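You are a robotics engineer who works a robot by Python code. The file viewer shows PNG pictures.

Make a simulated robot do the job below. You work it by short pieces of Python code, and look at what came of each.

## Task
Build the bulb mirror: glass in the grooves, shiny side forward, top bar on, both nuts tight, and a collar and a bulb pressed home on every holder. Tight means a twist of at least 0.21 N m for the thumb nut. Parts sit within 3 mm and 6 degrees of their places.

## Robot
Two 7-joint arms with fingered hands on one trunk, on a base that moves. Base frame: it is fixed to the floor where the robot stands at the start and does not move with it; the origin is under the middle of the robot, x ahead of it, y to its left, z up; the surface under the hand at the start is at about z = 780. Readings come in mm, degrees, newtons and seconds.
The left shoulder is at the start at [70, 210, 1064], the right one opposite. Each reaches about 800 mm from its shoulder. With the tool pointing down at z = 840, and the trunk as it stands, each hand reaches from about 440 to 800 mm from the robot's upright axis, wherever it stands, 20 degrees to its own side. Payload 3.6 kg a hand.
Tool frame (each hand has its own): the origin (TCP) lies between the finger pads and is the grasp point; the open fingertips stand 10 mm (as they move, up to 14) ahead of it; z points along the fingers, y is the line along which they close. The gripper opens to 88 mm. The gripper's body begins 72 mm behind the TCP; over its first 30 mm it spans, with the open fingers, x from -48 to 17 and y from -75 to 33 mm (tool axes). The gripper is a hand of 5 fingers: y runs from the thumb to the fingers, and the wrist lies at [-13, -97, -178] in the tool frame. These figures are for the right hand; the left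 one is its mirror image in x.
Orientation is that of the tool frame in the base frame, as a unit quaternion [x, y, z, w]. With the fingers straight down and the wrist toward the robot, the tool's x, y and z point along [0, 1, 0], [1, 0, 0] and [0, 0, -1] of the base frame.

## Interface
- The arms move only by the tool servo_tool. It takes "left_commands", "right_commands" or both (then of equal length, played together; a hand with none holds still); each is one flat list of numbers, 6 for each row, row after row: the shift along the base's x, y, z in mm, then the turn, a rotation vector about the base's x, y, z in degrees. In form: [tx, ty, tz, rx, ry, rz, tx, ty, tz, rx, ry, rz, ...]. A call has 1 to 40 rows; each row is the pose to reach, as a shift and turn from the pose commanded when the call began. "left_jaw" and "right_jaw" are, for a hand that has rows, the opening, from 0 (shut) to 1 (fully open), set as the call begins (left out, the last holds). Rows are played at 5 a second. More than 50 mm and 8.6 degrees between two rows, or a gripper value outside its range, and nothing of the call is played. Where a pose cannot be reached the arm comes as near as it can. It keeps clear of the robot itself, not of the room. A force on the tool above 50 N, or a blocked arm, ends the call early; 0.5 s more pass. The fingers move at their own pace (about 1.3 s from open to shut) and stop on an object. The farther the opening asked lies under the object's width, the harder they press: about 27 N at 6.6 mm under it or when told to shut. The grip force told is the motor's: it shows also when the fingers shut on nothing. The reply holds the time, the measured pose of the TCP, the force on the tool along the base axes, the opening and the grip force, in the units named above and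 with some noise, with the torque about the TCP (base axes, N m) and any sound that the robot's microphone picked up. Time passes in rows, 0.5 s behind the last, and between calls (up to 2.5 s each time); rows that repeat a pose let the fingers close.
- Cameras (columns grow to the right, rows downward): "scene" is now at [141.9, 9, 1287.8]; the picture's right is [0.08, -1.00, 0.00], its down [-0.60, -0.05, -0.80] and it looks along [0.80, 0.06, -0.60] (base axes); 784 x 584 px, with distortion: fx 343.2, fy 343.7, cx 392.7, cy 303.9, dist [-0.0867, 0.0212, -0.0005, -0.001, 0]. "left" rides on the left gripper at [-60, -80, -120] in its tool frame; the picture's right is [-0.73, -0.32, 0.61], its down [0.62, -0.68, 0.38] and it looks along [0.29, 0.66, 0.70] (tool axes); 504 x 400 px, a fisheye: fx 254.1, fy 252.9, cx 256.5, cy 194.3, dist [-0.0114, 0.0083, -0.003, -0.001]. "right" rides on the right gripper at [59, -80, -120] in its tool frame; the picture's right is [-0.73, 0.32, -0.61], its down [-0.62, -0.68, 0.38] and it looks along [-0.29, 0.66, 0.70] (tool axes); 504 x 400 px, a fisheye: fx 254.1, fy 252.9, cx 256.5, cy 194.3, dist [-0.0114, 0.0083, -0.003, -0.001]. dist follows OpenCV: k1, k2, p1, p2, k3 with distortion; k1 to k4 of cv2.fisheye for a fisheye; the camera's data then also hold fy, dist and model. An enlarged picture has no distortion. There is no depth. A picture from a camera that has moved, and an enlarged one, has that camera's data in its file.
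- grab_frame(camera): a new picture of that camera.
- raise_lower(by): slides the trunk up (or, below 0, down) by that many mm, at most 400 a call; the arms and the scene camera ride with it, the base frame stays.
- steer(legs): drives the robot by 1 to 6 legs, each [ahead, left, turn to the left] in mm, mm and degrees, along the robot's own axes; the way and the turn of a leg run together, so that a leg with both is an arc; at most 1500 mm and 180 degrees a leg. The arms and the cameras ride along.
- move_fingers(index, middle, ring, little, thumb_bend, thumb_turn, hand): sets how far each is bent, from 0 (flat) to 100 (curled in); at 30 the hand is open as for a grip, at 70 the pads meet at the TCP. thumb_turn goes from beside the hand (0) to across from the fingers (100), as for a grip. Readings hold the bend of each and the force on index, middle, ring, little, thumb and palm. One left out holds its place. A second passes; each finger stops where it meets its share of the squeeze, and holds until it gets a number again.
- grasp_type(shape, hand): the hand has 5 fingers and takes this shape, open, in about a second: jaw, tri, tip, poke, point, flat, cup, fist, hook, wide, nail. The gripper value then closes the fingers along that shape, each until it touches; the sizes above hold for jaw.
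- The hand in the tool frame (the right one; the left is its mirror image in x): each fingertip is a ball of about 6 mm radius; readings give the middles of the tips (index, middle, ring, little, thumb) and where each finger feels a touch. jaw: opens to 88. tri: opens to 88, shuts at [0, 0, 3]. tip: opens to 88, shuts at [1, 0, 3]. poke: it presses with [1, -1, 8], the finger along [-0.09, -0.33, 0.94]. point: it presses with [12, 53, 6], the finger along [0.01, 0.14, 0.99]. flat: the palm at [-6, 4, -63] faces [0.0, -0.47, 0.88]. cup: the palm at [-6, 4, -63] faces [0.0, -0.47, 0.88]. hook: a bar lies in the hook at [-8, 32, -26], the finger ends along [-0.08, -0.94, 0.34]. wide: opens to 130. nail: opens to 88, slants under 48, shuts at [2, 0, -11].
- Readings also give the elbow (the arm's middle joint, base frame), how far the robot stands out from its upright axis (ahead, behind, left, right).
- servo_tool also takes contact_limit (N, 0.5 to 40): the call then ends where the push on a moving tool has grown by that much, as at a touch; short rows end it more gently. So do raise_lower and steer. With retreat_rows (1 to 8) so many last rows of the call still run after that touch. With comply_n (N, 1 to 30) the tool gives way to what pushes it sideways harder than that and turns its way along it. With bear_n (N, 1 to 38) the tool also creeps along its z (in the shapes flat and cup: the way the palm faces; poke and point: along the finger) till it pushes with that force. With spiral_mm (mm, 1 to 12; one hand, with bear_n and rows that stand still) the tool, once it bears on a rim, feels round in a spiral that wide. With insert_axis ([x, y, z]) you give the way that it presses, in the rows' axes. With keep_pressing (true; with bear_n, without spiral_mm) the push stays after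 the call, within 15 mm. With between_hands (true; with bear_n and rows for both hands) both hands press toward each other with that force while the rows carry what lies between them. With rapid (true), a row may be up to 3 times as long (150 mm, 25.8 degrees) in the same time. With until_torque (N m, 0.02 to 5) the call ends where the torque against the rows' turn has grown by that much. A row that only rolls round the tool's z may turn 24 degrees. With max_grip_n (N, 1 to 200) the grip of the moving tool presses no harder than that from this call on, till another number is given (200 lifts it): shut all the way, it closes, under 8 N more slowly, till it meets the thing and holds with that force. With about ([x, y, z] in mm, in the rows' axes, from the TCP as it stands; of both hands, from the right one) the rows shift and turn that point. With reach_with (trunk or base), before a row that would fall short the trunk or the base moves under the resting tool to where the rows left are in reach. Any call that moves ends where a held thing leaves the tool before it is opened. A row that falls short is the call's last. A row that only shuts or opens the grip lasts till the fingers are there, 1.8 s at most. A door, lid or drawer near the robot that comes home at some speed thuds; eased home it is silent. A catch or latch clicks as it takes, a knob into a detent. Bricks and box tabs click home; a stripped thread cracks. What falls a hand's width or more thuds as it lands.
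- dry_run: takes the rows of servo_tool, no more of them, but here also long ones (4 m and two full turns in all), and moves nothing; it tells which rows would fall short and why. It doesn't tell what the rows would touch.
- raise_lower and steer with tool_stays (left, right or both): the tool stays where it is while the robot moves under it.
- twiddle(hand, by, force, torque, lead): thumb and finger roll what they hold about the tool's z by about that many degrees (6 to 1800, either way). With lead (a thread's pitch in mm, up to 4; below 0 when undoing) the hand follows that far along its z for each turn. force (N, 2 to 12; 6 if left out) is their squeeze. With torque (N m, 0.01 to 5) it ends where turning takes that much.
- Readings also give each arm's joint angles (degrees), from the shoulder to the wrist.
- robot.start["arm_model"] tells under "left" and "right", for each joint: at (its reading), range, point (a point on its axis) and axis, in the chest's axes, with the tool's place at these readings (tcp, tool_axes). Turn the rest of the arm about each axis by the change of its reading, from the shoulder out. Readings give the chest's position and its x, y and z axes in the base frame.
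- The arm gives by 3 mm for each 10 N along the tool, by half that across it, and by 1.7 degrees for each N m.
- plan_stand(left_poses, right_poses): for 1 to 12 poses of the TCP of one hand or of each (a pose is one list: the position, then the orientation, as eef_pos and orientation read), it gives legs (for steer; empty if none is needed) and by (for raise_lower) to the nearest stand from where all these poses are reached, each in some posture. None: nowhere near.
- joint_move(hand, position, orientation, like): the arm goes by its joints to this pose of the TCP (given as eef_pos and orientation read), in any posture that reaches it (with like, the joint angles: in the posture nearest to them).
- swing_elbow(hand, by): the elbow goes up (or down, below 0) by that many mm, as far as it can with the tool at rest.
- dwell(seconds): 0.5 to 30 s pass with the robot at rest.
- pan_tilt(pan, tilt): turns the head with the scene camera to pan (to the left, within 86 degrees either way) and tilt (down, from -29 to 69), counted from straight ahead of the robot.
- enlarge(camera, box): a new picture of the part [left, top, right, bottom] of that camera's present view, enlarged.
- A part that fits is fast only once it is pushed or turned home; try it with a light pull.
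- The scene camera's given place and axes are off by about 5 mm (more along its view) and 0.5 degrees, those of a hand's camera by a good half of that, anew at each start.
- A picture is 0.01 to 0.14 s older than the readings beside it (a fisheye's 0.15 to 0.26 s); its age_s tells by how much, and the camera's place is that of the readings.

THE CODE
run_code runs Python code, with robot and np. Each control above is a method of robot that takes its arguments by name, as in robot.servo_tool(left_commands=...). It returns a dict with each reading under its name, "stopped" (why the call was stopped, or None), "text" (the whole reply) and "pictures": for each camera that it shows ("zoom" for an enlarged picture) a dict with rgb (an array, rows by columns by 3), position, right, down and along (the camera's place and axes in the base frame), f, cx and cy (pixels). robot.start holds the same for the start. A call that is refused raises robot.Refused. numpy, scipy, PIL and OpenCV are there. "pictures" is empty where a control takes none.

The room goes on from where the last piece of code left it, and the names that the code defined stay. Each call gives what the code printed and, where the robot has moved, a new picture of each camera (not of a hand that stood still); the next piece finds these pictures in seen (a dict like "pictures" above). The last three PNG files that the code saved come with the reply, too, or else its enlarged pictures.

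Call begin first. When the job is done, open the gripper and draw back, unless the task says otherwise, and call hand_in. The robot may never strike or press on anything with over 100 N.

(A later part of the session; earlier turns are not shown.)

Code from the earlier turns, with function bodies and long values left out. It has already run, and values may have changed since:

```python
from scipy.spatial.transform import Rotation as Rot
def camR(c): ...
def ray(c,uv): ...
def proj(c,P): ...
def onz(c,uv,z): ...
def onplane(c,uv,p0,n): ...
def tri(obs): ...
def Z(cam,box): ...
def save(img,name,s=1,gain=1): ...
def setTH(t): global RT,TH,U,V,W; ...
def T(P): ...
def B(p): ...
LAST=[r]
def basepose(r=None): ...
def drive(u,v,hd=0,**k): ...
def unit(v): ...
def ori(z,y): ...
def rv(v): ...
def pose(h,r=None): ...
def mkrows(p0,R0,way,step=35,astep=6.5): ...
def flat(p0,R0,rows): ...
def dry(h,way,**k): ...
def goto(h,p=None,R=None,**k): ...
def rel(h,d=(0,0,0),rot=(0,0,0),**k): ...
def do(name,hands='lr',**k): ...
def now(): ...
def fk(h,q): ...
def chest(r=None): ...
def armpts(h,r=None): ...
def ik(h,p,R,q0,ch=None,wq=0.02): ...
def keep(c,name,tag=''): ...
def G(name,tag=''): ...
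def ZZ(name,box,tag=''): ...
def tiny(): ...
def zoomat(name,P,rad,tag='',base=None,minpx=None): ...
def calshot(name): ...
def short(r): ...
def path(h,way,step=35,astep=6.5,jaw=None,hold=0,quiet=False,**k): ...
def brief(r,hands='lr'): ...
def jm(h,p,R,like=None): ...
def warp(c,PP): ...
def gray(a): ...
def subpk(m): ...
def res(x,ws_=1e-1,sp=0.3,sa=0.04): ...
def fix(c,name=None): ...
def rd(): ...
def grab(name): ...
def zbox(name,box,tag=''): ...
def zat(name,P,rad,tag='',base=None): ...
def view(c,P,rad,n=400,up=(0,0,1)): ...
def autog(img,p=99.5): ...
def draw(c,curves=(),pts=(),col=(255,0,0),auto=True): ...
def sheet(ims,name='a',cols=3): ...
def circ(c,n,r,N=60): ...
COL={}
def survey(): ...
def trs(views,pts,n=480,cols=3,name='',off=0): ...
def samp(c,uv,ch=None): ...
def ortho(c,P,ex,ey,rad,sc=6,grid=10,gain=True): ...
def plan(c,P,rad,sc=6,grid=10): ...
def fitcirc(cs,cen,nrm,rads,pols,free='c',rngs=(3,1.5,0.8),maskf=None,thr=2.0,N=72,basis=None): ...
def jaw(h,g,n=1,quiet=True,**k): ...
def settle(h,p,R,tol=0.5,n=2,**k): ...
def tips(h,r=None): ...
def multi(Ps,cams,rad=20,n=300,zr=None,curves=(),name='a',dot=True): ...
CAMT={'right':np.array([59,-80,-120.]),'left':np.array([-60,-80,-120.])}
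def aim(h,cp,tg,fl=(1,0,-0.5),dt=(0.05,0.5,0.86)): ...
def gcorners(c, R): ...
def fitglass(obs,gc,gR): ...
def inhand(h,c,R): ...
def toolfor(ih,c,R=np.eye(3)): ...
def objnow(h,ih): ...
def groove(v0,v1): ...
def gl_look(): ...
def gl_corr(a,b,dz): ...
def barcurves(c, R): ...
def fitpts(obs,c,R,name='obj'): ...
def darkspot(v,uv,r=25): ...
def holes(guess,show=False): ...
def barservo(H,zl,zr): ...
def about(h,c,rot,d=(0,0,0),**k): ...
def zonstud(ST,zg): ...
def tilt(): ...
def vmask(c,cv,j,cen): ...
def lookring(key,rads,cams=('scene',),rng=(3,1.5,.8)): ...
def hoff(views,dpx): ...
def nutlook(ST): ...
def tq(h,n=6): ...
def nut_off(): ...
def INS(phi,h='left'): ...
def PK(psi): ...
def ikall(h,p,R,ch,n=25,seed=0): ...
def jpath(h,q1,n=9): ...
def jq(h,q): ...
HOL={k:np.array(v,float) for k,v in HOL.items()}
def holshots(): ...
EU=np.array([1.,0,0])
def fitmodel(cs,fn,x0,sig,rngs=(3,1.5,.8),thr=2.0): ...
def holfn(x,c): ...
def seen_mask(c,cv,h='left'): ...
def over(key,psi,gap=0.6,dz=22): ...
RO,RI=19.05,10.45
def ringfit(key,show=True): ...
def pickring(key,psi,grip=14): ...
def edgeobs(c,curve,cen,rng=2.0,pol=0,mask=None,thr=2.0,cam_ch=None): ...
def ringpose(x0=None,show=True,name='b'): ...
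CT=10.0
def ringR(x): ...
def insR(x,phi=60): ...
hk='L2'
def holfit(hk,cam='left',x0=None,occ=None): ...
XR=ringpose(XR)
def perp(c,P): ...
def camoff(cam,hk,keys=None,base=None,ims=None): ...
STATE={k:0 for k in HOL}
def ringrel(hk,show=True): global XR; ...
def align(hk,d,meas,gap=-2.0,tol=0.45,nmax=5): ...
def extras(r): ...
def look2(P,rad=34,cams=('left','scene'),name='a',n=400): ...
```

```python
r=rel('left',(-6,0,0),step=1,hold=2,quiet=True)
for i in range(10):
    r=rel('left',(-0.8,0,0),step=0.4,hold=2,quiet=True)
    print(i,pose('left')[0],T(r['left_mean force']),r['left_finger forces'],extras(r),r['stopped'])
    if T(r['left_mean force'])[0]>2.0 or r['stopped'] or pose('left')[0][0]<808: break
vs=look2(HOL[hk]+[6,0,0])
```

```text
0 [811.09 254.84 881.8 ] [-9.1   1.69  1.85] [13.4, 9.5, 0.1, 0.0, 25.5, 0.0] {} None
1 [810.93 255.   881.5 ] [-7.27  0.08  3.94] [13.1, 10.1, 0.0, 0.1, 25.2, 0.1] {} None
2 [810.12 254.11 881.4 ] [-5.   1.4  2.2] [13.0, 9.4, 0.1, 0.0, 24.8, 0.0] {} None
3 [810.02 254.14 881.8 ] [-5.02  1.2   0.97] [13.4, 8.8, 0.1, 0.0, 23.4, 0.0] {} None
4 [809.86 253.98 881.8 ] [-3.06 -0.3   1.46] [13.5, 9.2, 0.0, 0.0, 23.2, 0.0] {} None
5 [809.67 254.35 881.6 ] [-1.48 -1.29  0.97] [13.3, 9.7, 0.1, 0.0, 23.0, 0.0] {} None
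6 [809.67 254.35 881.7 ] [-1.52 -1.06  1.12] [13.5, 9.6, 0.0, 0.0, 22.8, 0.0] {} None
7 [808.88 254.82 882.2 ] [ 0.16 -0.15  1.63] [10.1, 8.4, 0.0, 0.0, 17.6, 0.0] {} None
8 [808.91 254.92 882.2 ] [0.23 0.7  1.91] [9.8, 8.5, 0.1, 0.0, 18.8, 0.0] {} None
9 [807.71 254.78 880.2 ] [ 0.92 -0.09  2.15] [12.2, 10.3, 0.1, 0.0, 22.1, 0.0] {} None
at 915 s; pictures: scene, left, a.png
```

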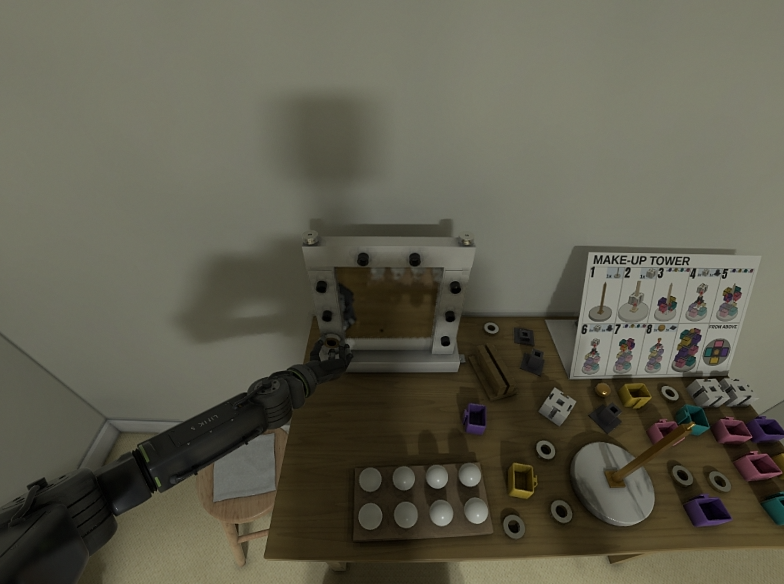

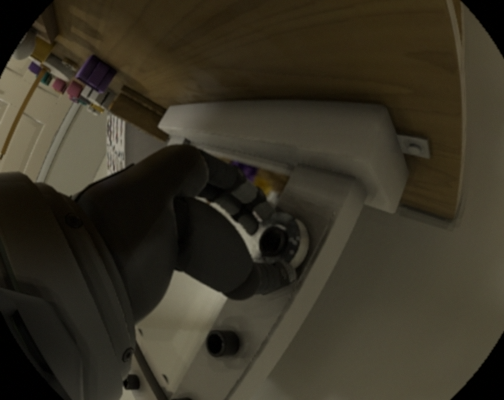

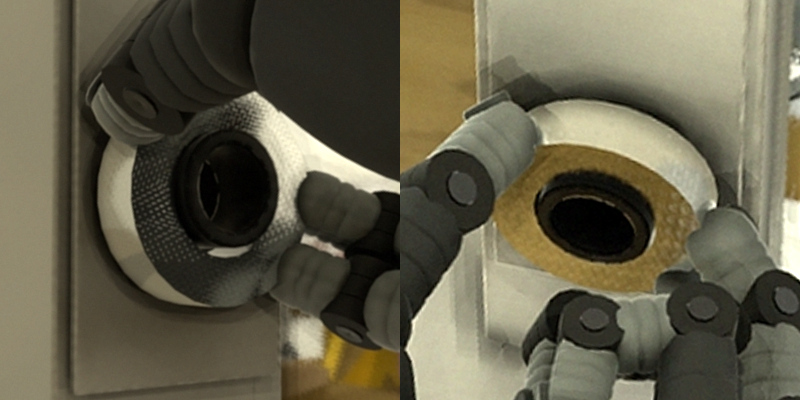

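```python
r=rel('left',(6,0,0),step=0.5,hold=2,contact_limit=5)
r=jaw('left',0.56,3,quiet=False)
r=rel('left',(-30,0,0),step=4,hold=2)
def seated(hk,cams=('left','scene'),show=True,name='a'):
    now(); H=HOL[hk]; ims=[]; out=[]
    for cam in cams:
        c=zat(cam,H+[7,0,0],36)
        def fn(x,c):
            h=H+x[:3]; d=unit((h-c['position'])*[0,1,1]); bk=h+[x[3],x[4],x[5]]; fr=bk+[x[6],0,0]; n=unit([1,x[7],x[8]]); fr=bk+n*x[6]
            a=circ(h+[.5,0,0],EU,9.9,60); b=circ(bk,n,RO,90); f=circ(fr,n,RO,90); i=circ(h,EU,7,40); k=circ(h+[x[3],0,0],EU,9.9,60)
            return [(a,h,1,(a-h)@d<-2),(b,bk,0,None),(f,fr,0,(f-fr)@d>4),(i,h,0,None)]
        best=None
        for u0 in (2,4,5.5):
            x,e=fitmodel([c],fn,[0,0,0,u0,0,-.4,10,0,0],[1.5,1.5,1.5,3,.3,.3,1.5,.04,.04],rngs=(2.5,1.5,1,.6),thr=1.5)
            if best is None or e[1]>best[1][1]: best=(x,e)
        x,e=best; print(hk,cam,'shift',x[:3],'holder stands out',round(x[3],2),'off',x[4:6],'thick',round(x[6],2),'tilt',np.degrees(x[7:]),e); out.append(x)
        ims.append(draw(view(c,H+[7,0,0],30,420),[m[0] if m[3] is None else m[0] for m in fn(x,c)]))
        ims.append(autog(view(c,H+[7,0,0],30,420)['rgb']))
    if show: sheet(ims,name,4)
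    return out
seated(hk);
```

```text
t=918.3 stop=None
 l T=[810.2 255.6 881.1] z=[1.000 -0.015 0.009] y=[-0.008 -0.862 -0.507] F=[-3.7 -1.7  1.8] M=[-0.    0.02  0.  ] gap=23.8 grip=23.9 ff=[12.4, 10.7, 0.1, 0.0, 22.8, 0.0] q=[30, 38, -62, 87, -29, -10, -37]
 {'left_mean force': [-2.49, -2.09, 1.94], 'left_touch': [[-7.4, 17.4, 2.3], [6.3, 15.0, 4.5], None, None, [1.6, -19.6, 2.3]], 'right_mean force': [-0.01, 0.07, 0.11]}
t=919.9 stop=None
 l T=[811.6 255.4 881. ] z=[1.000 -0.011 0.007] y=[-0.006 -0.862 -0.507] F=[-0.1  0.3  0.2] M=[-0.02  0.02 -0.04] gap=50.2 grip=0.0 ff=[0.1, 0.0, 0.0, 0.0, 0.1, 0.0] q=[31, 38, -62, 87, -29, -10, -37]
 {'left_mean force': [-1.11, -0.96, 0.47], 'right_mean force': [0.08, -0.02, 0.16]}
t=922.1 stop=None
 l T=[784.1 256.  880.4] z=[1.000 -0.011 0.007] y=[-0.006 -0.862 -0.507] F=[-0.4  0.1 -0.6] M=[0.   0.   0.01] gap=50.7 grip=0.0 ff=[0.0, 0.0, 0.0, 0.0, 0.1, 0.0] q=[26, 40, -61, 94, -30, -13, -38]
 {'left_mean force': [0.13, -0.27, 0.14], 'right_mean force': [0.13, 0.27, 0.06]}
L2 left shift [ 2.85 -2.04 -0.49] holder stands out 0.84 off [-0.05  1.72] thick 9.8 tilt [ 0.27 -0.18] (0.06, 145, 162)
L2 scene shift [ 0.6   0.04 -0.34] holder stands out 3.66 off [-0.09 -0.48] thick 5.58 tilt [0.14 0.73] (0.08, 177, 177)
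at 923 s; pictures: scene, left, a.png
```

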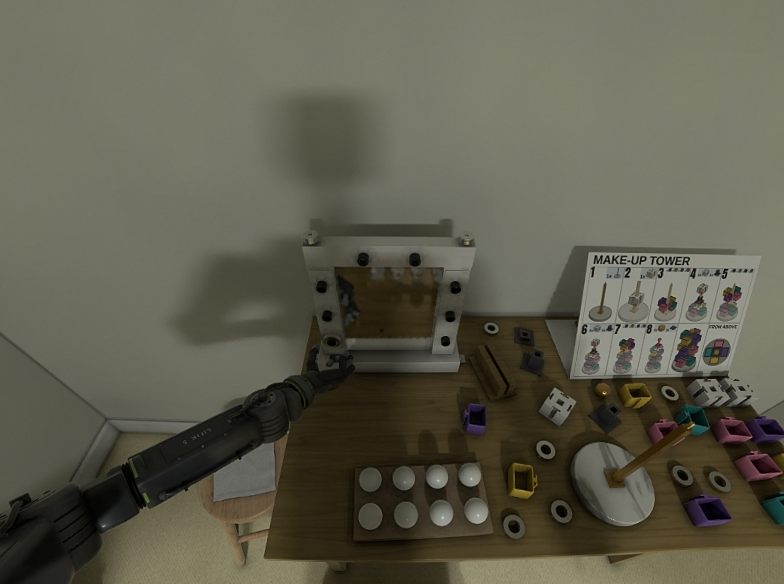

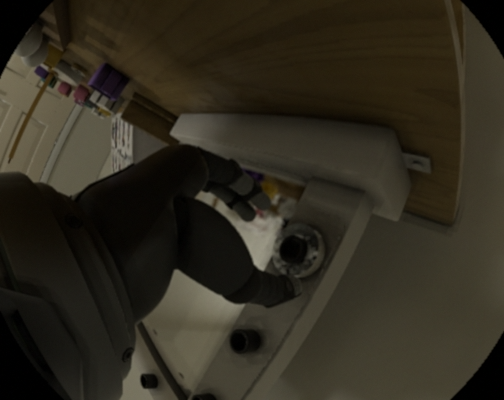

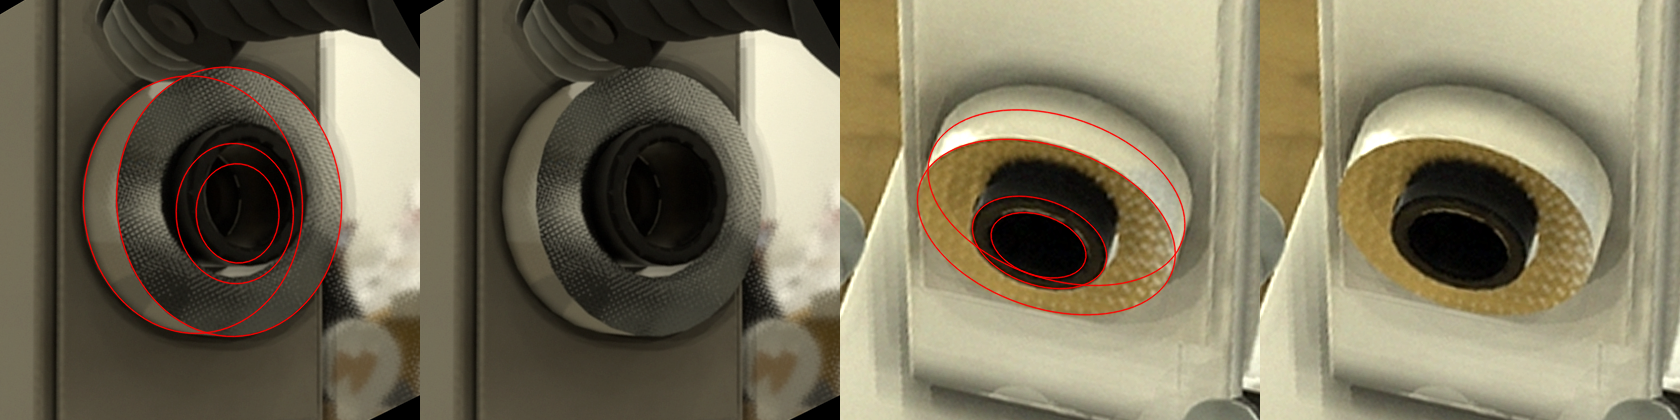

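```python
H=HOL[hk]; R=INS(60)
r=jaw('left',0.235,3,quiet=False,max_grip_n=200); print(r['left_fingertips'])
now(); o=camoff('left',hk,keys=['L1','TL','L0']); c=grab('left')
def truepose():
    "tool pose from the hand camera's reading"
    c=robot.grab_frame(camera='left')['pictures']['left']; p,R=pose('left'); return T(c['position'])-R@CAMT['left'],R
print(truepose()[0],pose('left')[0])
p=H+(o if o is not None else 0)+[4-9.5-3,0,0]-R[:,1]*0.7
r=goto('left',p,R,step=3,hold=2,contact_limit=3)
vs=look2(H+[2,0,0],name='b',n=300)
r=rel('left',(6,0,0),step=0.6,hold=1,contact_limit=3)
for i in range(14):
    r=rel('left',(1.5,0,0),step=0.5,hold=2,quiet=True)
    print(i,pose('left')[0],T(r['left_mean force']),r['left_finger forces'],[t for t in r.get('left_touch',[]) if t],extras(r),r['stopped'])
    if T(r['left_mean force'])[0]<-22 or r['stopped']: break
vs=look2(H+[2,0,0])
```

```text
t=923.9 stop=None
 l T=[784.2 256.  880.4] z=[1.000 -0.011 0.007] y=[-0.006 -0.862 -0.507] F=[-0.8  0.1 -0.7] M=[-0.05  0.02 -0.03] gap=19.1 grip=0.0 ff=[0.1, 0.0, 0.0, 0.0, 0.0, 0.0] q=[26, 40, -61, 93, -30, -13, -38]
 {'left_mean force': [-0.15, -0.15, -0.2], 'right_mean force': [-0.1, -0.07, -0.13]}
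[[-5.9, 15.6, 3.2], [5.9, 16.8, 2.8], [21.0, -6.6, -45.7], [29.6, -6.1, -51.9], [0.6, -17.6, 2.8]]
   left frame shift [-0.19 -1.9   1.95] [('L1', np.float64(0.9)), ('TL', np.float64(1.0))]
[783.56 255.19 882.11] [784.23 255.95 880.4 ]
t=926.0 stop=None
 l T=[796.1 256.9 882.9] z=[1.000 -0.002 0.005] y=[0.001 -0.867 -0.498] F=[-1.2  0.2  0.3] M=[-0.02 -0.03  0.  ] gap=18.9 grip=0.1 ff=[0.1, 0.0, 0.0, 0.0, 0.1, 0.1] q=[28, 39, -61, 91, -30, -12, -37]
 {'left_mean force': [-0.12, 0.15, -0.06], 'right_mean force': [0.1, 0.21, -0.3]}
t=928.3 stop=stopped in row 9 (left hand): the force on the tool changed by as much as was asked; the commanded pose now lies on the row's line, as far along as the tool got
 l T=[799.3 255.7 883.6] z=[1.000 -0.002 0.005] y=[0.001 -0.867 -0.498] F=[-0.5  0.9 -0.1] M=[-0.02 -0.05 -0.02] gap=18.9 grip=0.0 ff=[0.2, 0.1, 0.0, 0.0, 0.1, 0.1] q=[29, 39, -61, 90, -29, -12, -37]
 {'stopped in row 9 (left hand)': "the force on the tool changed by as much as was asked; the commanded pose now lies on the row's line, as far along as the tool got"}
0 [801.4 256.4 882.3] [-1.34 -0.12  0.39] [1.5, 0.1, 0.0, 0.0, 0.1, 0.0] [[-8.8, 17.4, 10.7]] {} None
1 [802.   255.67 881.2 ] [-2.83 -0.25  0.15] [2.8, 1.7, 0.1, 0.0, 0.0, 0.0] [[-10.1, 16.5, 9.4], [8.6, 14.2, 10.4]] {} None
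2 [800.86 256.36 883.1 ] [-9.79 -0.28 -0.72] [6.5, 2.3, 0.0, 0.0, 0.1, 0.0] [[-8.1, 17.0, 10.4], [7.4, 15.4, 10.4]] {} None
3 [801.15 255.32 882.5 ] [-11.64   1.31  -1.53] [11.4, 0.1, 0.0, 0.1, 0.1, 0.1] [[-8.5, 16.0, 10.0]] {} None
4 [800.94 254.65 882.6 ] [-12.37   1.37  -1.16] [12.6, 0.0, 0.0, 0.1, 0.3, 0.1] [[-7.6, 18.0, 9.4]] {} None
5 [801.22 254.88 882.6 ] [-14.63   1.01  -1.15] [10.0, 4.3, 0.1, 0.0, 0.5, 0.0] [[-7.9, 16.8, 9.4], [8.0, 14.8, 9.3], [-0.1, -17.2, 9.2]] {} None
6 [800.75 254.71 882.2 ] [-18.25   0.63  -0.57] [16.9, 0.9, 0.0, 0.1, 0.1, 0.0] [[-7.5, 16.4, 10.4], [9.3, 14.9, 10.6]] {} None
7 [800.82 254.27 882.7 ] [-20.81   1.99  -1.5 ] [19.0, 2.3, 0.0, 0.0, 0.1, 0.0] [[-8.0, 16.3, 9.6], [6.8, 13.9, 10.8]] {} None
8 [801.29 254.43 882.7 ] [-22.53   2.56  -1.09] [19.5, 2.3, 0.0, 0.0, 1.0, 0.0] [[-8.2, 16.6, 10.3], [7.2, 14.8, 10.4], [-0.1, -17.2, 9.2]] {} None
at 940 s; pictures: scene, left, b.png, a.png
```

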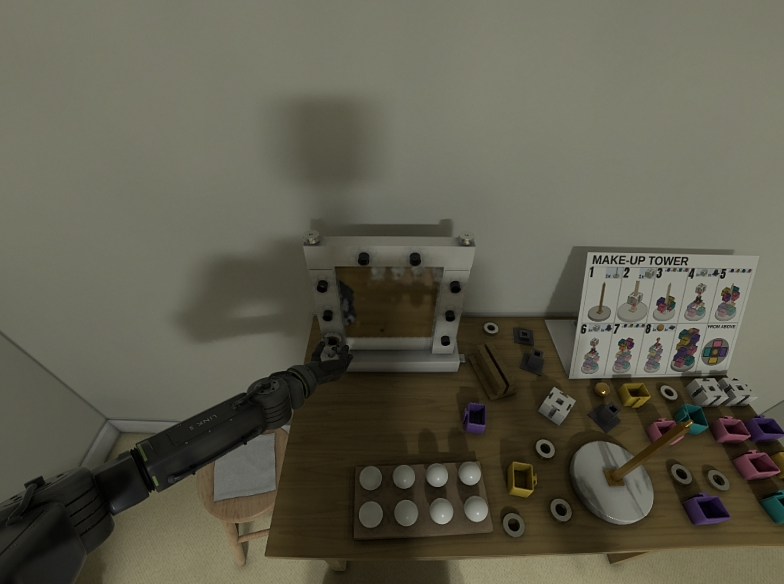

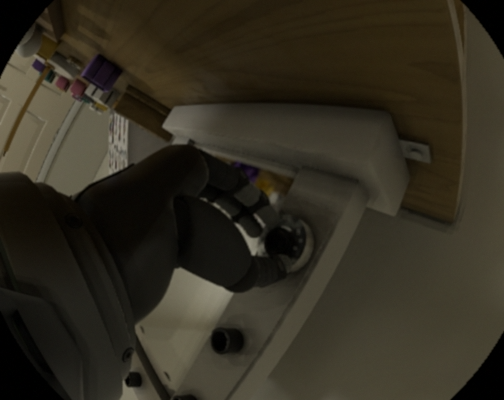

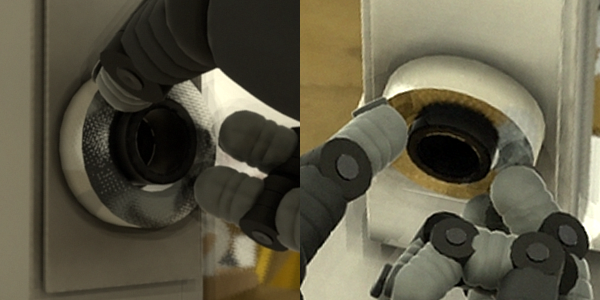

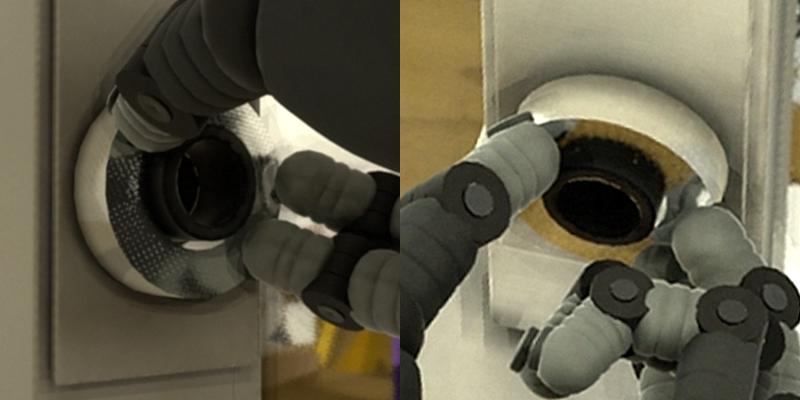

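```python
r=rel('left',(-30,0,0),step=2,hold=2)
x=seated(hk,cams=('scene',),name='b')
r=jaw('left',0.56,3)
p=H+o+[1.5,0,0]
r=goto('left',p,R,step=2,hold=2,contact_limit=3)
r=jaw('left',0.0,4,quiet=False,max_grip_n=10)
for i in range(4):
    r=rel('left',(-0.8,0,0),step=0.4,hold=2,quiet=True)
    print(i,pose('left')[0],T(r['left_mean force']),r['left_finger forces'],extras(r),r['stopped'])
    if T(r['left_mean force'])[0]>2.0 or r['stopped']: break
vs=look2(H+[6,0,0])
```

```text
t=943.1 stop=None
 l T=[783.8 256.7 881.1] z=[1.000 -0.001 0.001] y=[-0.001 -0.867 -0.498] F=[-0.1  0.3  0.9] M=[-0.01  0.03  0.01] gap=18.8 grip=0.1 ff=[0.0, 0.0, 0.0, 0.1, 0.1, 0.0] q=[26, 40, -60, 94, -30, -13, -37]
 {'left_mean force': [0.25, -0.04, 0.32], 'right_mean force': [0.15, -0.09, -0.33]}
L2 scene shift [ 0.36 -0.08 -0.13] holder stands out 3.68 off [-0.09 -0.46] thick 5.33 tilt [0.23 0.73] (0.06, 171, 173)
t=948.2 stop=None
 l T=[808.6 257.8 882.5] z=[1.000 -0.001 0.001] y=[-0.000 -0.866 -0.500] F=[-0.6 -0.6 -0.8] M=[ 0.01 -0.    0.02] gap=48.5 grip=0.1 ff=[0.0, 0.1, 0.1, 0.0, 0.1, 0.0] q=[30, 38, -62, 88, -29, -11, -37]
 {'left_mean force': [-0.12, -0.14, -0.06], 'right_mean force': [-0.07, 0.1, 0.02]}
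t=950.6 stop=None
 l T=[808.3 257.4 882.4] z=[1.000 -0.001 0.001] y=[-0.000 -0.866 -0.500] F=[ 0.  -1.3 -0.7] M=[ 0.    0.01 -0.02] gap=29.0 grip=9.6 ff=[5.2, 3.4, 0.0, 0.0, 7.8, 0.0] q=[30, 38, -62, 88, -28, -11, -37]
 {'left_mean force': [0.19, -0.57, -0.09], 'left_touch': [[-6.7, 17.4, 3.2], [6.6, 15.9, 3.3], None, None, [0.2, -18.7, 2.9]], 'right_mean force': [0.14, 0.08, -0.01]}
0 [809.12 256.22 882.3 ] [-0.44 -0.12  0.23] [5.5, 3.8, 0.1, 0.0, 9.4, 0.1] {} None
1 [808.86 256.72 882.5 ] [ 0.19 -0.51  0.35] [5.4, 4.1, 0.0, 0.1, 9.4, 0.0] {} None
2 [807.98 255.95 882.8 ] [-0.29  0.1  -0.17] [5.3, 3.9, 0.0, 0.1, 9.4, 0.0] {} None
3 [806.08 255.93 882.9 ] [ 1.09 -0.82 -0.19] [6.1, 4.1, 0.1, 0.1, 8.9, 0.0] {} None
at 954 s; pictures: scene, left, b.png, a.png
```

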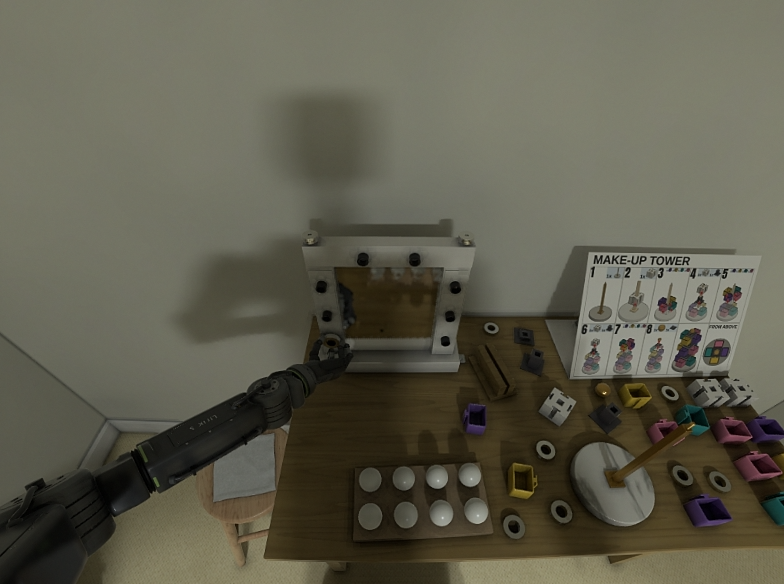

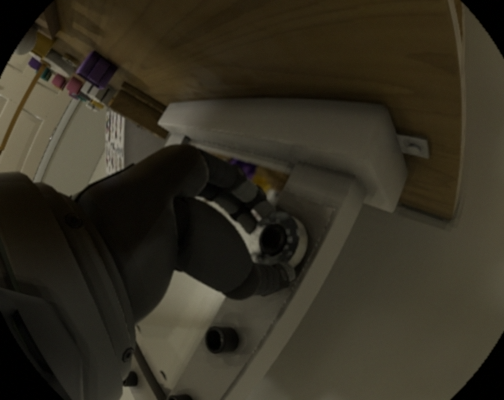

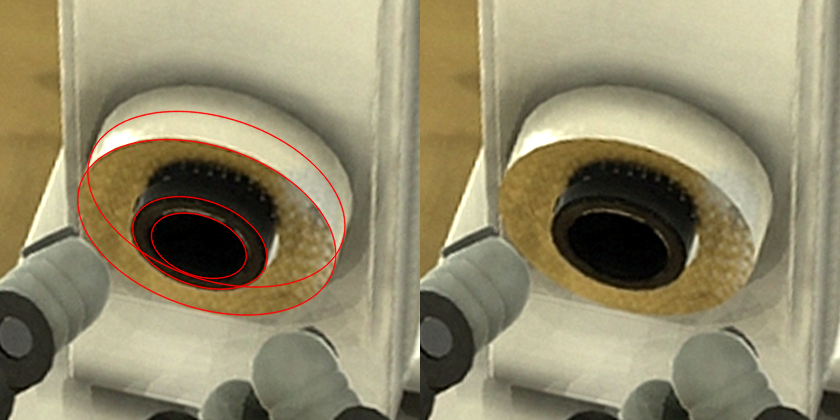

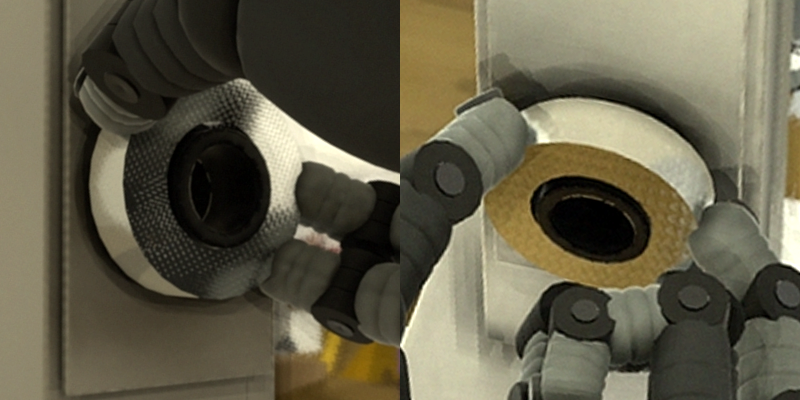

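```python
r=rel('left',(7,0,0),step=0.5,hold=2,contact_limit=4)
r=jaw('left',0.56,3)
r=rel('left',(-40,0,0),step=4,hold=1)
def seatcheck(hk,name='b',show=True):
    now(); H=HOL[hk]; c=zat('scene',H+[7,0,0],36)
    def fn(x,c):
        h=H+x[:3]; d=unit((h-c['position'])*[0,1,1]); bk=h+[x[3],0,-0.45]; n=unit([1,x[4],x[5]])
        a=circ(h+[.5,0,0],EU,9.9,60); b=circ(bk,n,RO,90); i=circ(h,EU,7,40)
        return [(a,h,1,(a-h)@d>2),(b,bk,0,None),(i,h,0,None)]
    best=None
    for u0 in (1,3.7):
        x,e=fitmodel([c],fn,[0,0,0,u0,0,0],[.7,.7,.7,3,.04,.04],rngs=(2,1.2,.6),thr=1.5)
        if best is None or e[1]>best[1][1]: best=(x,e)
    x,e=best; print(hk,'holder stands out',round(x[3],2),'tilt',np.degrees(x[4:]),'shift',x[:3],e)
    im=draw(view(c,H+[7,0,0],30,300),[m[0] for m in fn(x,c)])
    if show: sheet([im],name)
    return x,im
seatcheck(hk); STATE[hk]=1
r=path('left',[((700,258,930),None),((640,230,1000),PK(50))],step=25)
r=do('raise_lower',hands='l',by=110)
r=drive(200,-220); r=robot.pan_tilt(pan=0,tilt=58)
now(); c=zat('scene',(560,-150,790),190)
sheet([plan(c,(560,-150,781),(150,150),2,50),plan(c,(560,-150,825),(150,150),2,50)],'a',2)
```

```text
t=957.6 stop=stopped in row 13 (left hand): the force on the tool changed by as much as was asked; the commanded pose now lies on the row's line, as far along as the tool got
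 l T=[811.6 256.2 882.7] z=[1.000 -0.001 0.001] y=[-0.000 -0.866 -0.500] F=[-2.7  0.2 -0.3] M=[-0.04  0.01 -0.02] gap=30.5 grip=9.8 ff=[5.8, 3.7, 0.1, 0.0, 9.6, 0.1] q=[30, 38, -62, 88, -28, -11, -37]
 {'left_touch': [[-6.9, 17.4, 2.7], [5.7, 16.7, 3.2], None, None, [0.6, -19.0, 1.9]], 'stopped in row 13 (left hand)': "the force on the tool changed by as much as was asked; the commanded pose now lies on the row's line, as far along as the tool got"}
t=961.8 stop=None
 l T=[769.4 256.3 884.2] z=[1.000 0.001 0.000] y=[0.001 -0.865 -0.502] F=[ 0.2 -0.3  0. ] M=[ 0.02 -0.01 -0.01] gap=49.3 grip=0.1 ff=[0.1, 0.0, 0.0, 0.0, 0.0, 0.1] q=[24, 42, -60, 97, -31, -15, -38]
L2 holder stands out 3.85 tilt [-0.01  0.73] shift [ 0.16  0.02 -0.09] (0.05, 156, 156)
t=967.1 stop=None
 l T=[641.7 231.6 998.9] z=[-0.000 0.002 -1.000] y=[0.643 -0.766 -0.002] F=[ 0.2 -0.1  0. ] M=[-0.02 -0.02 -0.01] gap=49.3 grip=0.1 ff=[0.0, 0.1, 0.0, 0.0, 0.1, 0.1] q=[44, 49, -52, 127, 57, -71, 15]
t=969.0 stop=None
 l T=[ 641.2  231.3 1108.8] z=[0.002 0.002 -1.000] y=[0.643 -0.766 -0.001] F=[-0.   0.5 -0.1] M=[-0.03  0.01 -0.01] gap=49.3 grip=0.1 ff=[0.0, 0.1, 0.0, 0.0, 0.1, 0.0] q=[45, 49, -53, 127, 57, -70, 16]
base [ 195.85 -206.7    -0.4 ] None
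at 974 s; pictures: scene, right, left, b.png, a.png
```

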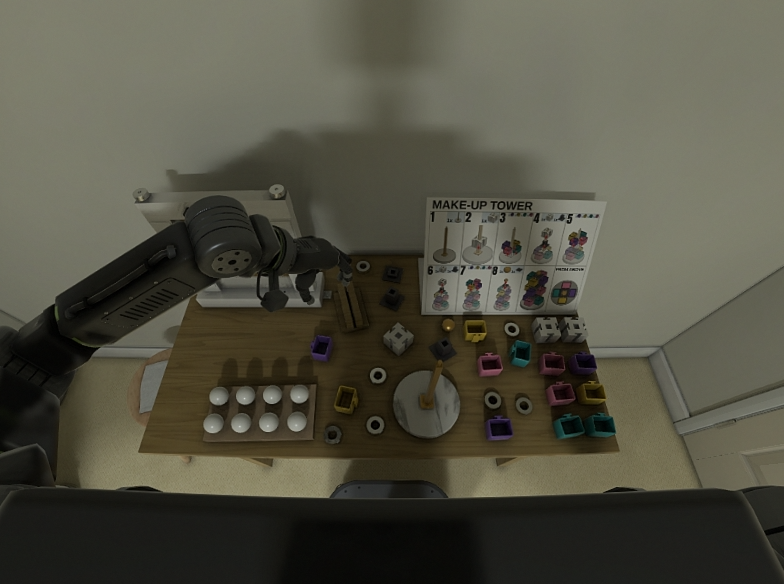

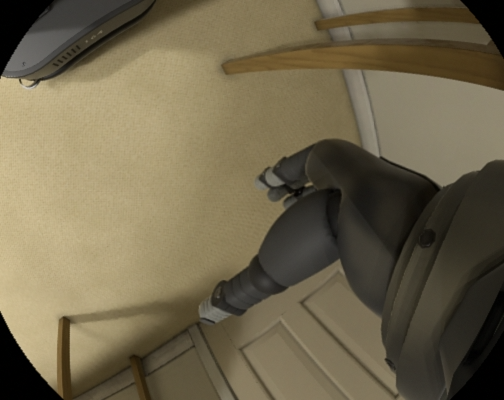

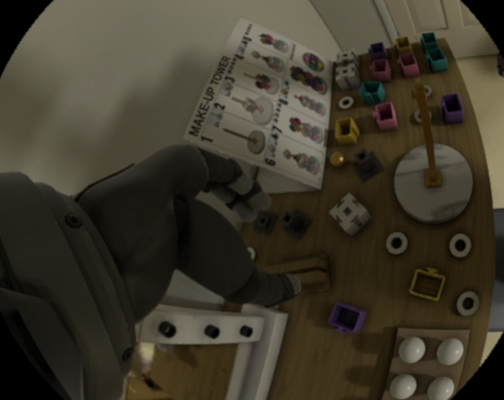

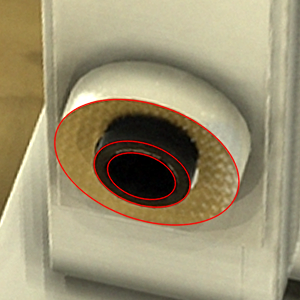

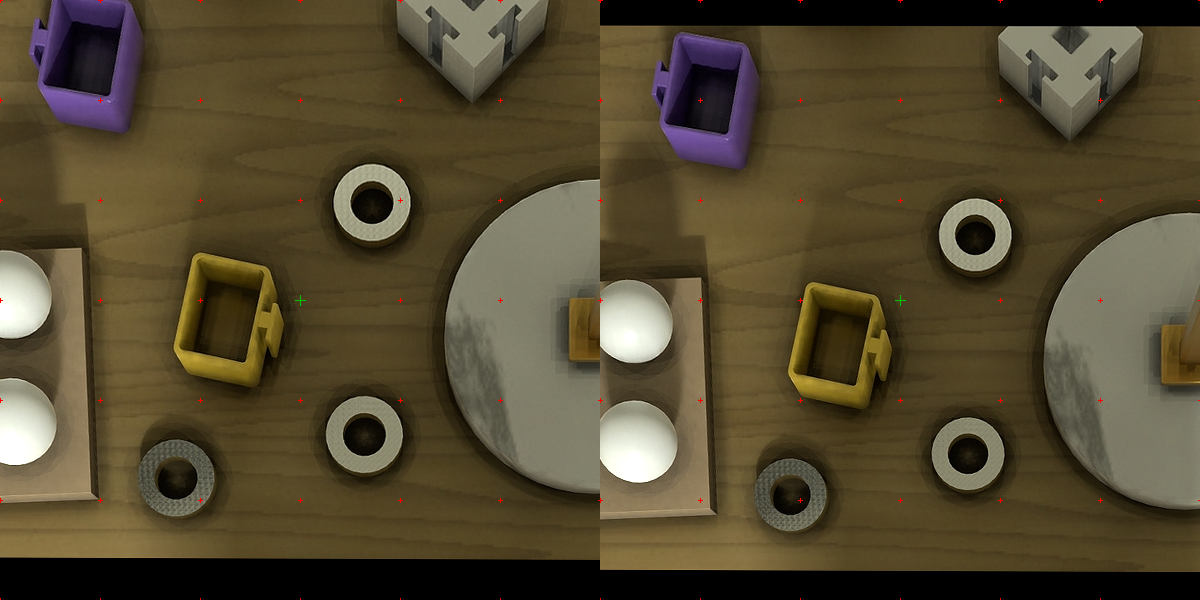

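```python
def trunk(z):
    dz=z-chest()[0][2]; lo,hi=LAST[0]['trunk travel left (down, up)']; dz=min(dz,hi-3)
    if abs(dz)>8: LAST[0]=robot.raise_lower(by=float(dz))
    return LAST[0]
def safepath(h,way,**k):
    t=dry(h,way,step=45,astep=8).split('\n')[0]
    if 'every row' not in t: raise RuntimeError(t)
    r=path(h,way,**k)
    if r['stopped']: raise RuntimeError(r['stopped'])
    return r
def pickring(key,psi,grip=14,gap=0.58):
    R=PK(psi); p=COL[key]+[0,0,22]; p0,_=pose('left')
    safepath('left',[((p[0],p[1],max(p0[2]-60,920)),R),(p+[0,0,40],R)],jaw=gap,step=22,quiet=True)
    r=goto('left',p,R,step=5,hold=2,contact_limit=4,quiet=True)
    if r['stopped']: raise RuntimeError('touch on the way down')
    for it in range(2):
        cen,e=ringfit(key); p,_=pose('left')
        if e[1]<60: raise RuntimeError('poor fit')
        d=(cen-p)*[1,1,0]; dz=(cen[2]+(12 if it==0 else 6))-p[2]
        r=path('left',[(p+d+[0,0,min(0,dz)],R)],step=2.5,hold=2,quiet=True,contact_limit=4)
        if r['stopped']: raise RuntimeError('touch on the way down')
    p0,R0=pose('left'); r=robot.servo_tool(left_commands=flat(p0,R0,mkrows(p0,R0,[(p0+[0,0,-10],R0)],0.7)),contact_limit=2.5); LAST[0]=r
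    print('table touch' if r['stopped'] else 'NO touch',pose('left')[0])
    r=rel('left',(0,0,1.6),hold=2,quiet=True)
    r=jaw('left',0.0,5,max_grip_n=grip)
    r=rel('left',(0,0,45),step=4,hold=2)
    if not r['left_finger_gap']>22: raise RuntimeError('no grip')
    return ringpose()
def toholder(hk,via=()):
    global XR
    R=insR(XR); f,n=ringR(XR); H=HOL[hk]; p=H-[16,0,0]-R@f; p0,R0=pose('left')
    zc=max(H[2]+10,930)
    way=list(via) or [((p0[0],p0[1],max(p0[2],930)),None)]
    way+=[((660,(H[1]+p0[1])/2 if abs(p0[1]-H[1])<250 else H[1],zc),rv([0,-30,0])@R0),((720,H[1],max(H[2],905)),R),(p,R)]
    return safepath('left',way,step=18,astep=5,hold=2)
def putring(hk):
    d,n=ringrel(hk)
    if np.linalg.norm(d-[-16,0,0])>7: raise RuntimeError('odd measure')
    r=rel('left',np.array([-3,0,0])-d,step=2,hold=2,contact_limit=3,quiet=True)
    d,n=ringrel(hk); d=align(hk,d,ringrel,tol=0.55,nmax=6)
    if np.linalg.norm(d[1:])>0.8: raise RuntimeError('not aligned')
    u0=pose('left')[0][0]
    r=rel('left',(-d[0]+9,0,0),step=0.6,hold=1,contact_limit=4,quiet=True)
    if r['stopped']: raise RuntimeError('blocked at %.1f'%(pose('left')[0][0]-u0+d[0]))
    return finishring(hk)
def finishring(hk):
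    p0,R0=pose('left'); r=robot.servo_tool(left_commands=flat(p0,R0,mkrows(p0,R0,[(p0+[12,0,0],R0)],0.6)),contact_limit=6); LAST[0]=r
    print('pressed',r['stopped'] is not None,pose('left')[0]-HOL[hk],T(r['left_contact_force']))
    r=jaw('left',0.56,3); r=rel('left',(-45,0,0),step=4,hold=1,quiet=True)
    x,_=seatcheck(hk); STATE[hk]=1; return x
def camoff_print(*a,**k): pass
r=drive(205,-120); r=robot.pan_tilt(pan=0,tilt=48)
r=goto('left',(560,-20,1020),PK(60),step=25,quiet=True)
trunk(1260); brief(LAST[0],'l')
XR=pickring('c4',60)
```

```text
base [ 208.44 -122.81   -0.6 ] None
t=979.5 stop=None
 l T=[558.3 -20.9 924.4] z=[0.006 0.003 -1.000] y=[0.498 -0.867 0.001] F=[-0.6 -1.1  0.2] M=[-0.02 -0.03  0.04] gap=49.3 grip=0.1 ff=[0.1, 0.1, 0.0, 0.0, 0.0, 0.0] q=[29, 57, -60, 133, 47, -56, 8]
c4 seen [469.68 -88.5  791.42] vs [469.15 -89.55 790.93] (0.06, 117, 119)
c4 seen [471.87 -88.88 791.46] vs [469.15 -89.55 790.93] (0.06, 119, 121)
table touch [470.98 -88.55 790.4 ]
t=997.9 stop=None
 l T=[471.3 -87.  837. ] z=[-0.002 0.004 -1.000] y=[0.498 -0.867 -0.004] F=[-0.5  0.1  0.1] M=[0.03 0.01 0.03] gap=28.8 grip=13.8 ff=[7.4, 5.3, 0.0, 0.0, 12.8, 0.0] q=[14, 44, -70, 130, 17, -56, 18]
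 {'left_mean force': [-0.48, 0.01, 0.16], 'left_touch': [[-7.8, 17.5, 3.1], [6.1, 15.0, 2.6], None, None, [0.3, -19.7, 2.5]], 'right_mean force': [0.09, -0.31, -0.06]}
ring in tool [-3.79 -0.55 -0.16] tilt deg [ 3.46 -0.57] (0.11, 115, 118)
at 998 s; pictures: scene, right, left, a.png, b.png
```

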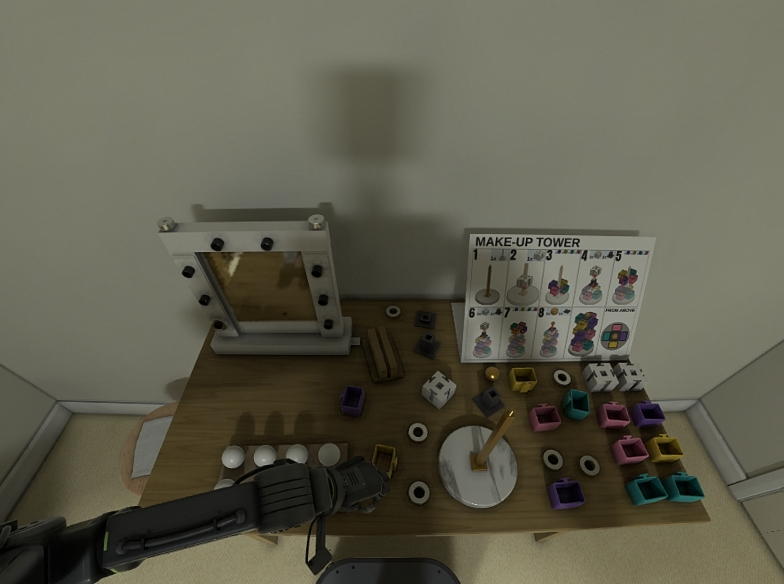

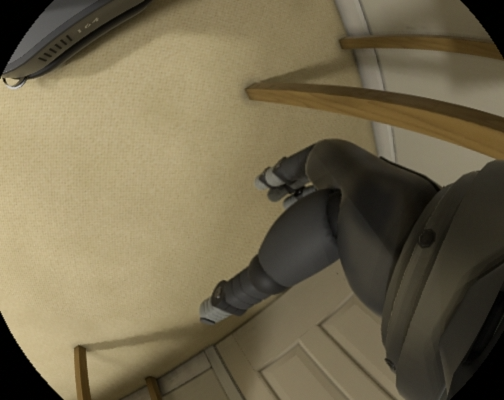

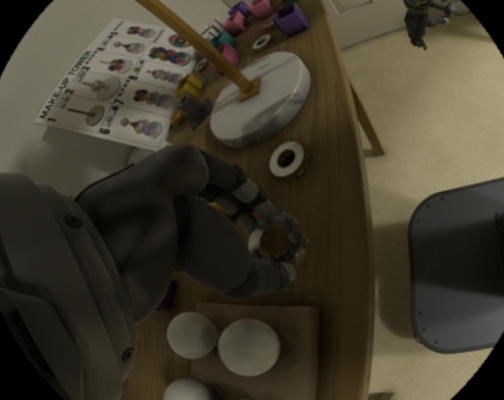

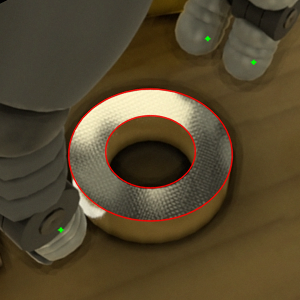

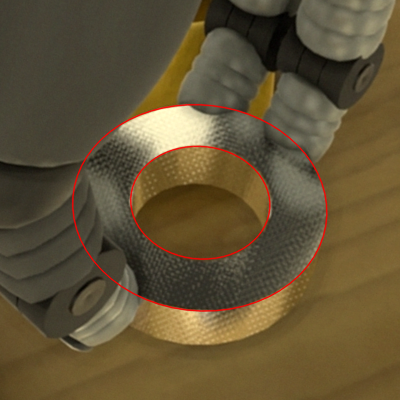

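```python
import inspect
def cpose(c):
    "tool pose implied by a corrected left-camera record"
    return c['position']-TC_R(c)@TC_p,TC_R(c)
_c=grab('left'); _p,_R=truepose(); TC_Rl=_R.T@camR(_c); TC_p=_R.T@(_c['position']-_p)
def TC_R(c): return camR(c)@TC_Rl.T
print(TC_p)
def ringpose(x0=None,show=True,name='b'):
    p,R=cpose(grab('left')); c=zat('left',p,42)
    def un(x): return p+R@x[:3],R@unit([x[3],x[4],1])
    def fn(x,c):
        ce,n=un(x); a=circ(ce,n,RO,90); b=circ(ce,n,RI,60); la=(a-p)@R
        return [(a,ce,0,(la@[0.75,-0.66,0]<7)),(b,ce,0,None)]
    best=None
    for s0 in ([[0,0,0,0,0],[-2,-1,0,0,0],[1,1,1,0,0]] if x0 is None else [x0,[0,0,0,0,0]]):
        x,e=fitmodel([c],fn,s0,[4,4,3,.06,.06],rngs=(2.5,1.5,1,.6),thr=1.2)
        if best is None or e[1]>best[1][1]: best=(x,e)
    x,e=best; ce,n=un(x)
    if show: print('ring in tool',x[:3],'tilt deg',np.degrees(x[3:]),e); sheet([draw(view(c,ce,30,300),[circ(ce,n,RO),circ(ce,n,RI)])],name)
    ringpose.last=(ce,n,c,e); return x
import io,contextlib
def ringrel(hk,show=True):
    global XR
    now(); XR=ringpose(XR,show=False); ce,n,cl,el=ringpose.last
    with contextlib.redirect_stdout(io.StringIO()): ol=camoff('left',hk); os_=camoff('scene',hk)
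    cs=zat('scene',ce,40)
    fn=lambda x,c:[(circ(ce+x,n,RO,90),ce+x,0,None),(circ(ce+x,n,RI,60),ce+x,0,None)]
    s0=(0 if os_ is None else os_)-(0 if ol is None else ol)+np.zeros(3)
    xs,es=fitmodel([cs],fn,s0,[1,1,1],rngs=(2.5,1.5,1,.6),thr=1.5)
    A=[];b=[]
    E,a=perp(cl,ce); wl=1/0.25 if ol is not None else 1/1.2; rl=ce-(0 if ol is None else ol); A+=[E*wl,a[None]*1.0]; b+=[E@rl*wl,[a@rl*1.0]]
    E,a=perp(cs,ce); rs=ce+xs-(0 if os_ is None else os_)
    if es[1]>55: A+=[E*4]; b+=[E@rs*4]
    A=np.vstack(A);b=np.concatenate(b); c3=np.linalg.lstsq(A,b,rcond=None)[0]
    d=c3+CT*n-HOL[hk]; print('  gap',d,'axis',np.round(np.degrees(n[1:]),1),'fit',el[1],es[1],'res',round(float(np.abs(A@c3-b).max()),1),'refs',ol is not None,os_ is not None)
    if show:
        hc=lambda o:[circ(HOL[hk]+o+[.5,0,0],EU,9.9),circ(HOL[hk]+o+[14,0,0],EU,9.9)]
        sheet([draw(view(cl,ce+[6,0,0],34,300),[circ(ce,n,RO),circ(ce,n,RI)]+hc(0 if ol is None else ol)),draw(view(cs,ce+[6,0,0],34,300),[circ(ce+xs,n,RO),circ(ce+xs,n,RI)]+hc(0 if os_ is None else os_))],'a')
    return d,n
def putring(hk):
    d,n=ringrel(hk)
    if np.linalg.norm(d-[-16,0,0])>8: raise RuntimeError('odd measure')
    dR=Rot.from_rotvec(np.cross(n,EU)).as_matrix(); p,R=pose('left'); f=R@ringR(XR)[0]
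    r=path('left',[(p+f-dR@f+np.array([-3,0,0])-d,dR@R)],step=2,astep=1,hold=2,contact_limit=3,quiet=True)
    d,n=ringrel(hk); d=align(hk,d,ringrel,tol=0.55,nmax=6)
    if np.linalg.norm(d[1:])>0.8: raise RuntimeError('not aligned')
    u0=pose('left')[0][0]
    r=rel('left',(-d[0]+9,0,0),step=0.6,hold=1,contact_limit=4,quiet=True)
    if r['stopped']: raise RuntimeError('blocked at %.1f'%(pose('left')[0][0]-u0+d[0]))
    return finishring(hk)
XR=ringpose()
toholder('R2'); x=putring('R2')
```

```text
[ -57.45  -80.16 -123.47]
ring in tool [-2.71 -1.45  0.76] tilt deg [ 3.45 -0.5 ] (0.11, 114, 116)
Traceback (most recent call last):
  File "code104", line 53, in <module>
    toholder('R2'); x=putring('R2')
    ~~~~~~~~^^^^^^
  File "code103", line 36, in toholder
    return safepath('left',way,step=18,astep=5,hold=2)
  File "code103", line 8, in safepath
    if 'every row' not in t: raise RuntimeError(t)
                             ^^^^^^^^^^^^^^^^^^^^^
RuntimeError: left hand would fall short: row 3 (row 3: joint 4 at its end (1 is at the shoulder); short by 7.0 mm and 0.0 degrees; another posture of the arm reaches the last pose; with reach_with the robot looks for a place from which the rows are in reach)
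at 998 s; pictures: scene, b.png
```

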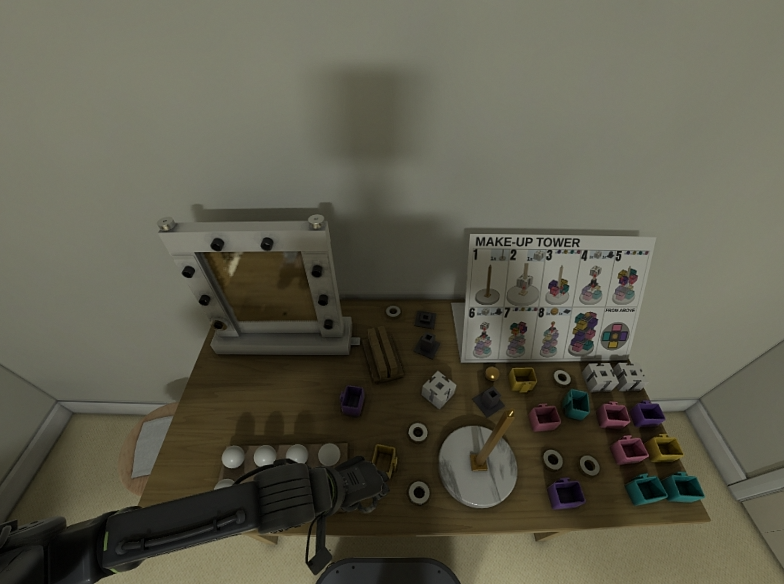

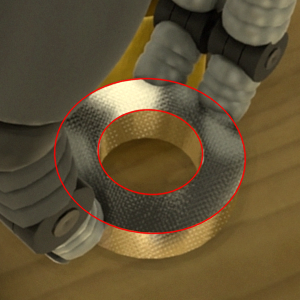

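```python
def toholder(hk,via=()):
    global XR
    R=insR(XR); f,n=ringR(XR); H=HOL[hk]; p=H-[16,0,0]-R@f; p0,R0=pose('left')
    zc=max(H[2]+10,930)
    way=list(via) or [((p0[0]+8,p0[1],max(p0[2],870)),None),((max(p0[0],580),p0[1],max(p0[2],915)),None)]
    way+=[((670,(H[1]+p0[1])/2 if abs(p0[1]-H[1])<250 else H[1],zc),rv([0,-30,0])@R0),((730,H[1],max(H[2],905)),R),(p,R)]
    return safepath('left',way,step=18,astep=5,hold=2)
toholder('R2'); x=putring('R2')
```

```text
t=1005.8 stop=None
 l T=[783.8   5.4 881.1] z=[0.998 0.017 -0.057] y=[-0.013 -0.868 -0.496] F=[ 0.2 -0.2 -0.3] M=[ 0.01 -0.03  0.03] gap=28.3 grip=13.8 ff=[8.4, 5.0, 0.0, 0.0, 12.8, 0.0] q=[31, 42, -68, 93, -32, -16, -28]
 {'left_mean force': [0.24, -0.08, -0.5], 'left_touch': [[-7.2, 18.0, 2.7], [6.2, 15.2, 2.9], None, None, [-0.3, -19.0, 2.6]], 'right_mean force': [0.14, -0.1, -0.04]}
  gap [-13.87   0.8   -2.6 ] axis [ 2.1 -2.8] fit 95 97 res 0.9 refs True True
  gap [-3.66 -1.52 -0.96] axis [ 0.2 -0.2] fit 100 114 res 1.1 refs True True
  gap [-5.25 -0.07  3.37] axis [ 0.  -0.3] fit 102 116 res 1.4 refs False True
  gap [ 0.37 -0.33 -1.37] axis [-1.  0.] fit 110 114 res 0.7 refs True True
  gap [-1.35 -0.14 -1.54] axis [-0.3 -1.1] fit 108 117 res 0.8 refs True True
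  gap [-2.27  0.23  0.8 ] axis [ 0.3 -1.1] fit 114 122 res 1.1 refs True True
  gap [-1.69  0.25 -0.6 ] axis [-0.8 -1.3] fit 108 115 res 1.3 refs True True
  gap [-1.98 -0.03 -0.85] axis [-1.5 -1.3] fit 108 118 res 1.3 refs True True
Traceback (most recent call last):
  File "code105", line 9, in <module>
    toholder('R2'); x=putring('R2')
                      ~~~~~~~^^^^^^
  File "code104", line 47, in putring
    if np.linalg.norm(d[1:])>0.8: raise RuntimeError('not aligned')
                                  ^^^^^^^^^^^^^^^^^^^^^^^^^^^^^^^^^
RuntimeError: not aligned
at 1021 s; pictures: scene, left, a.png
```

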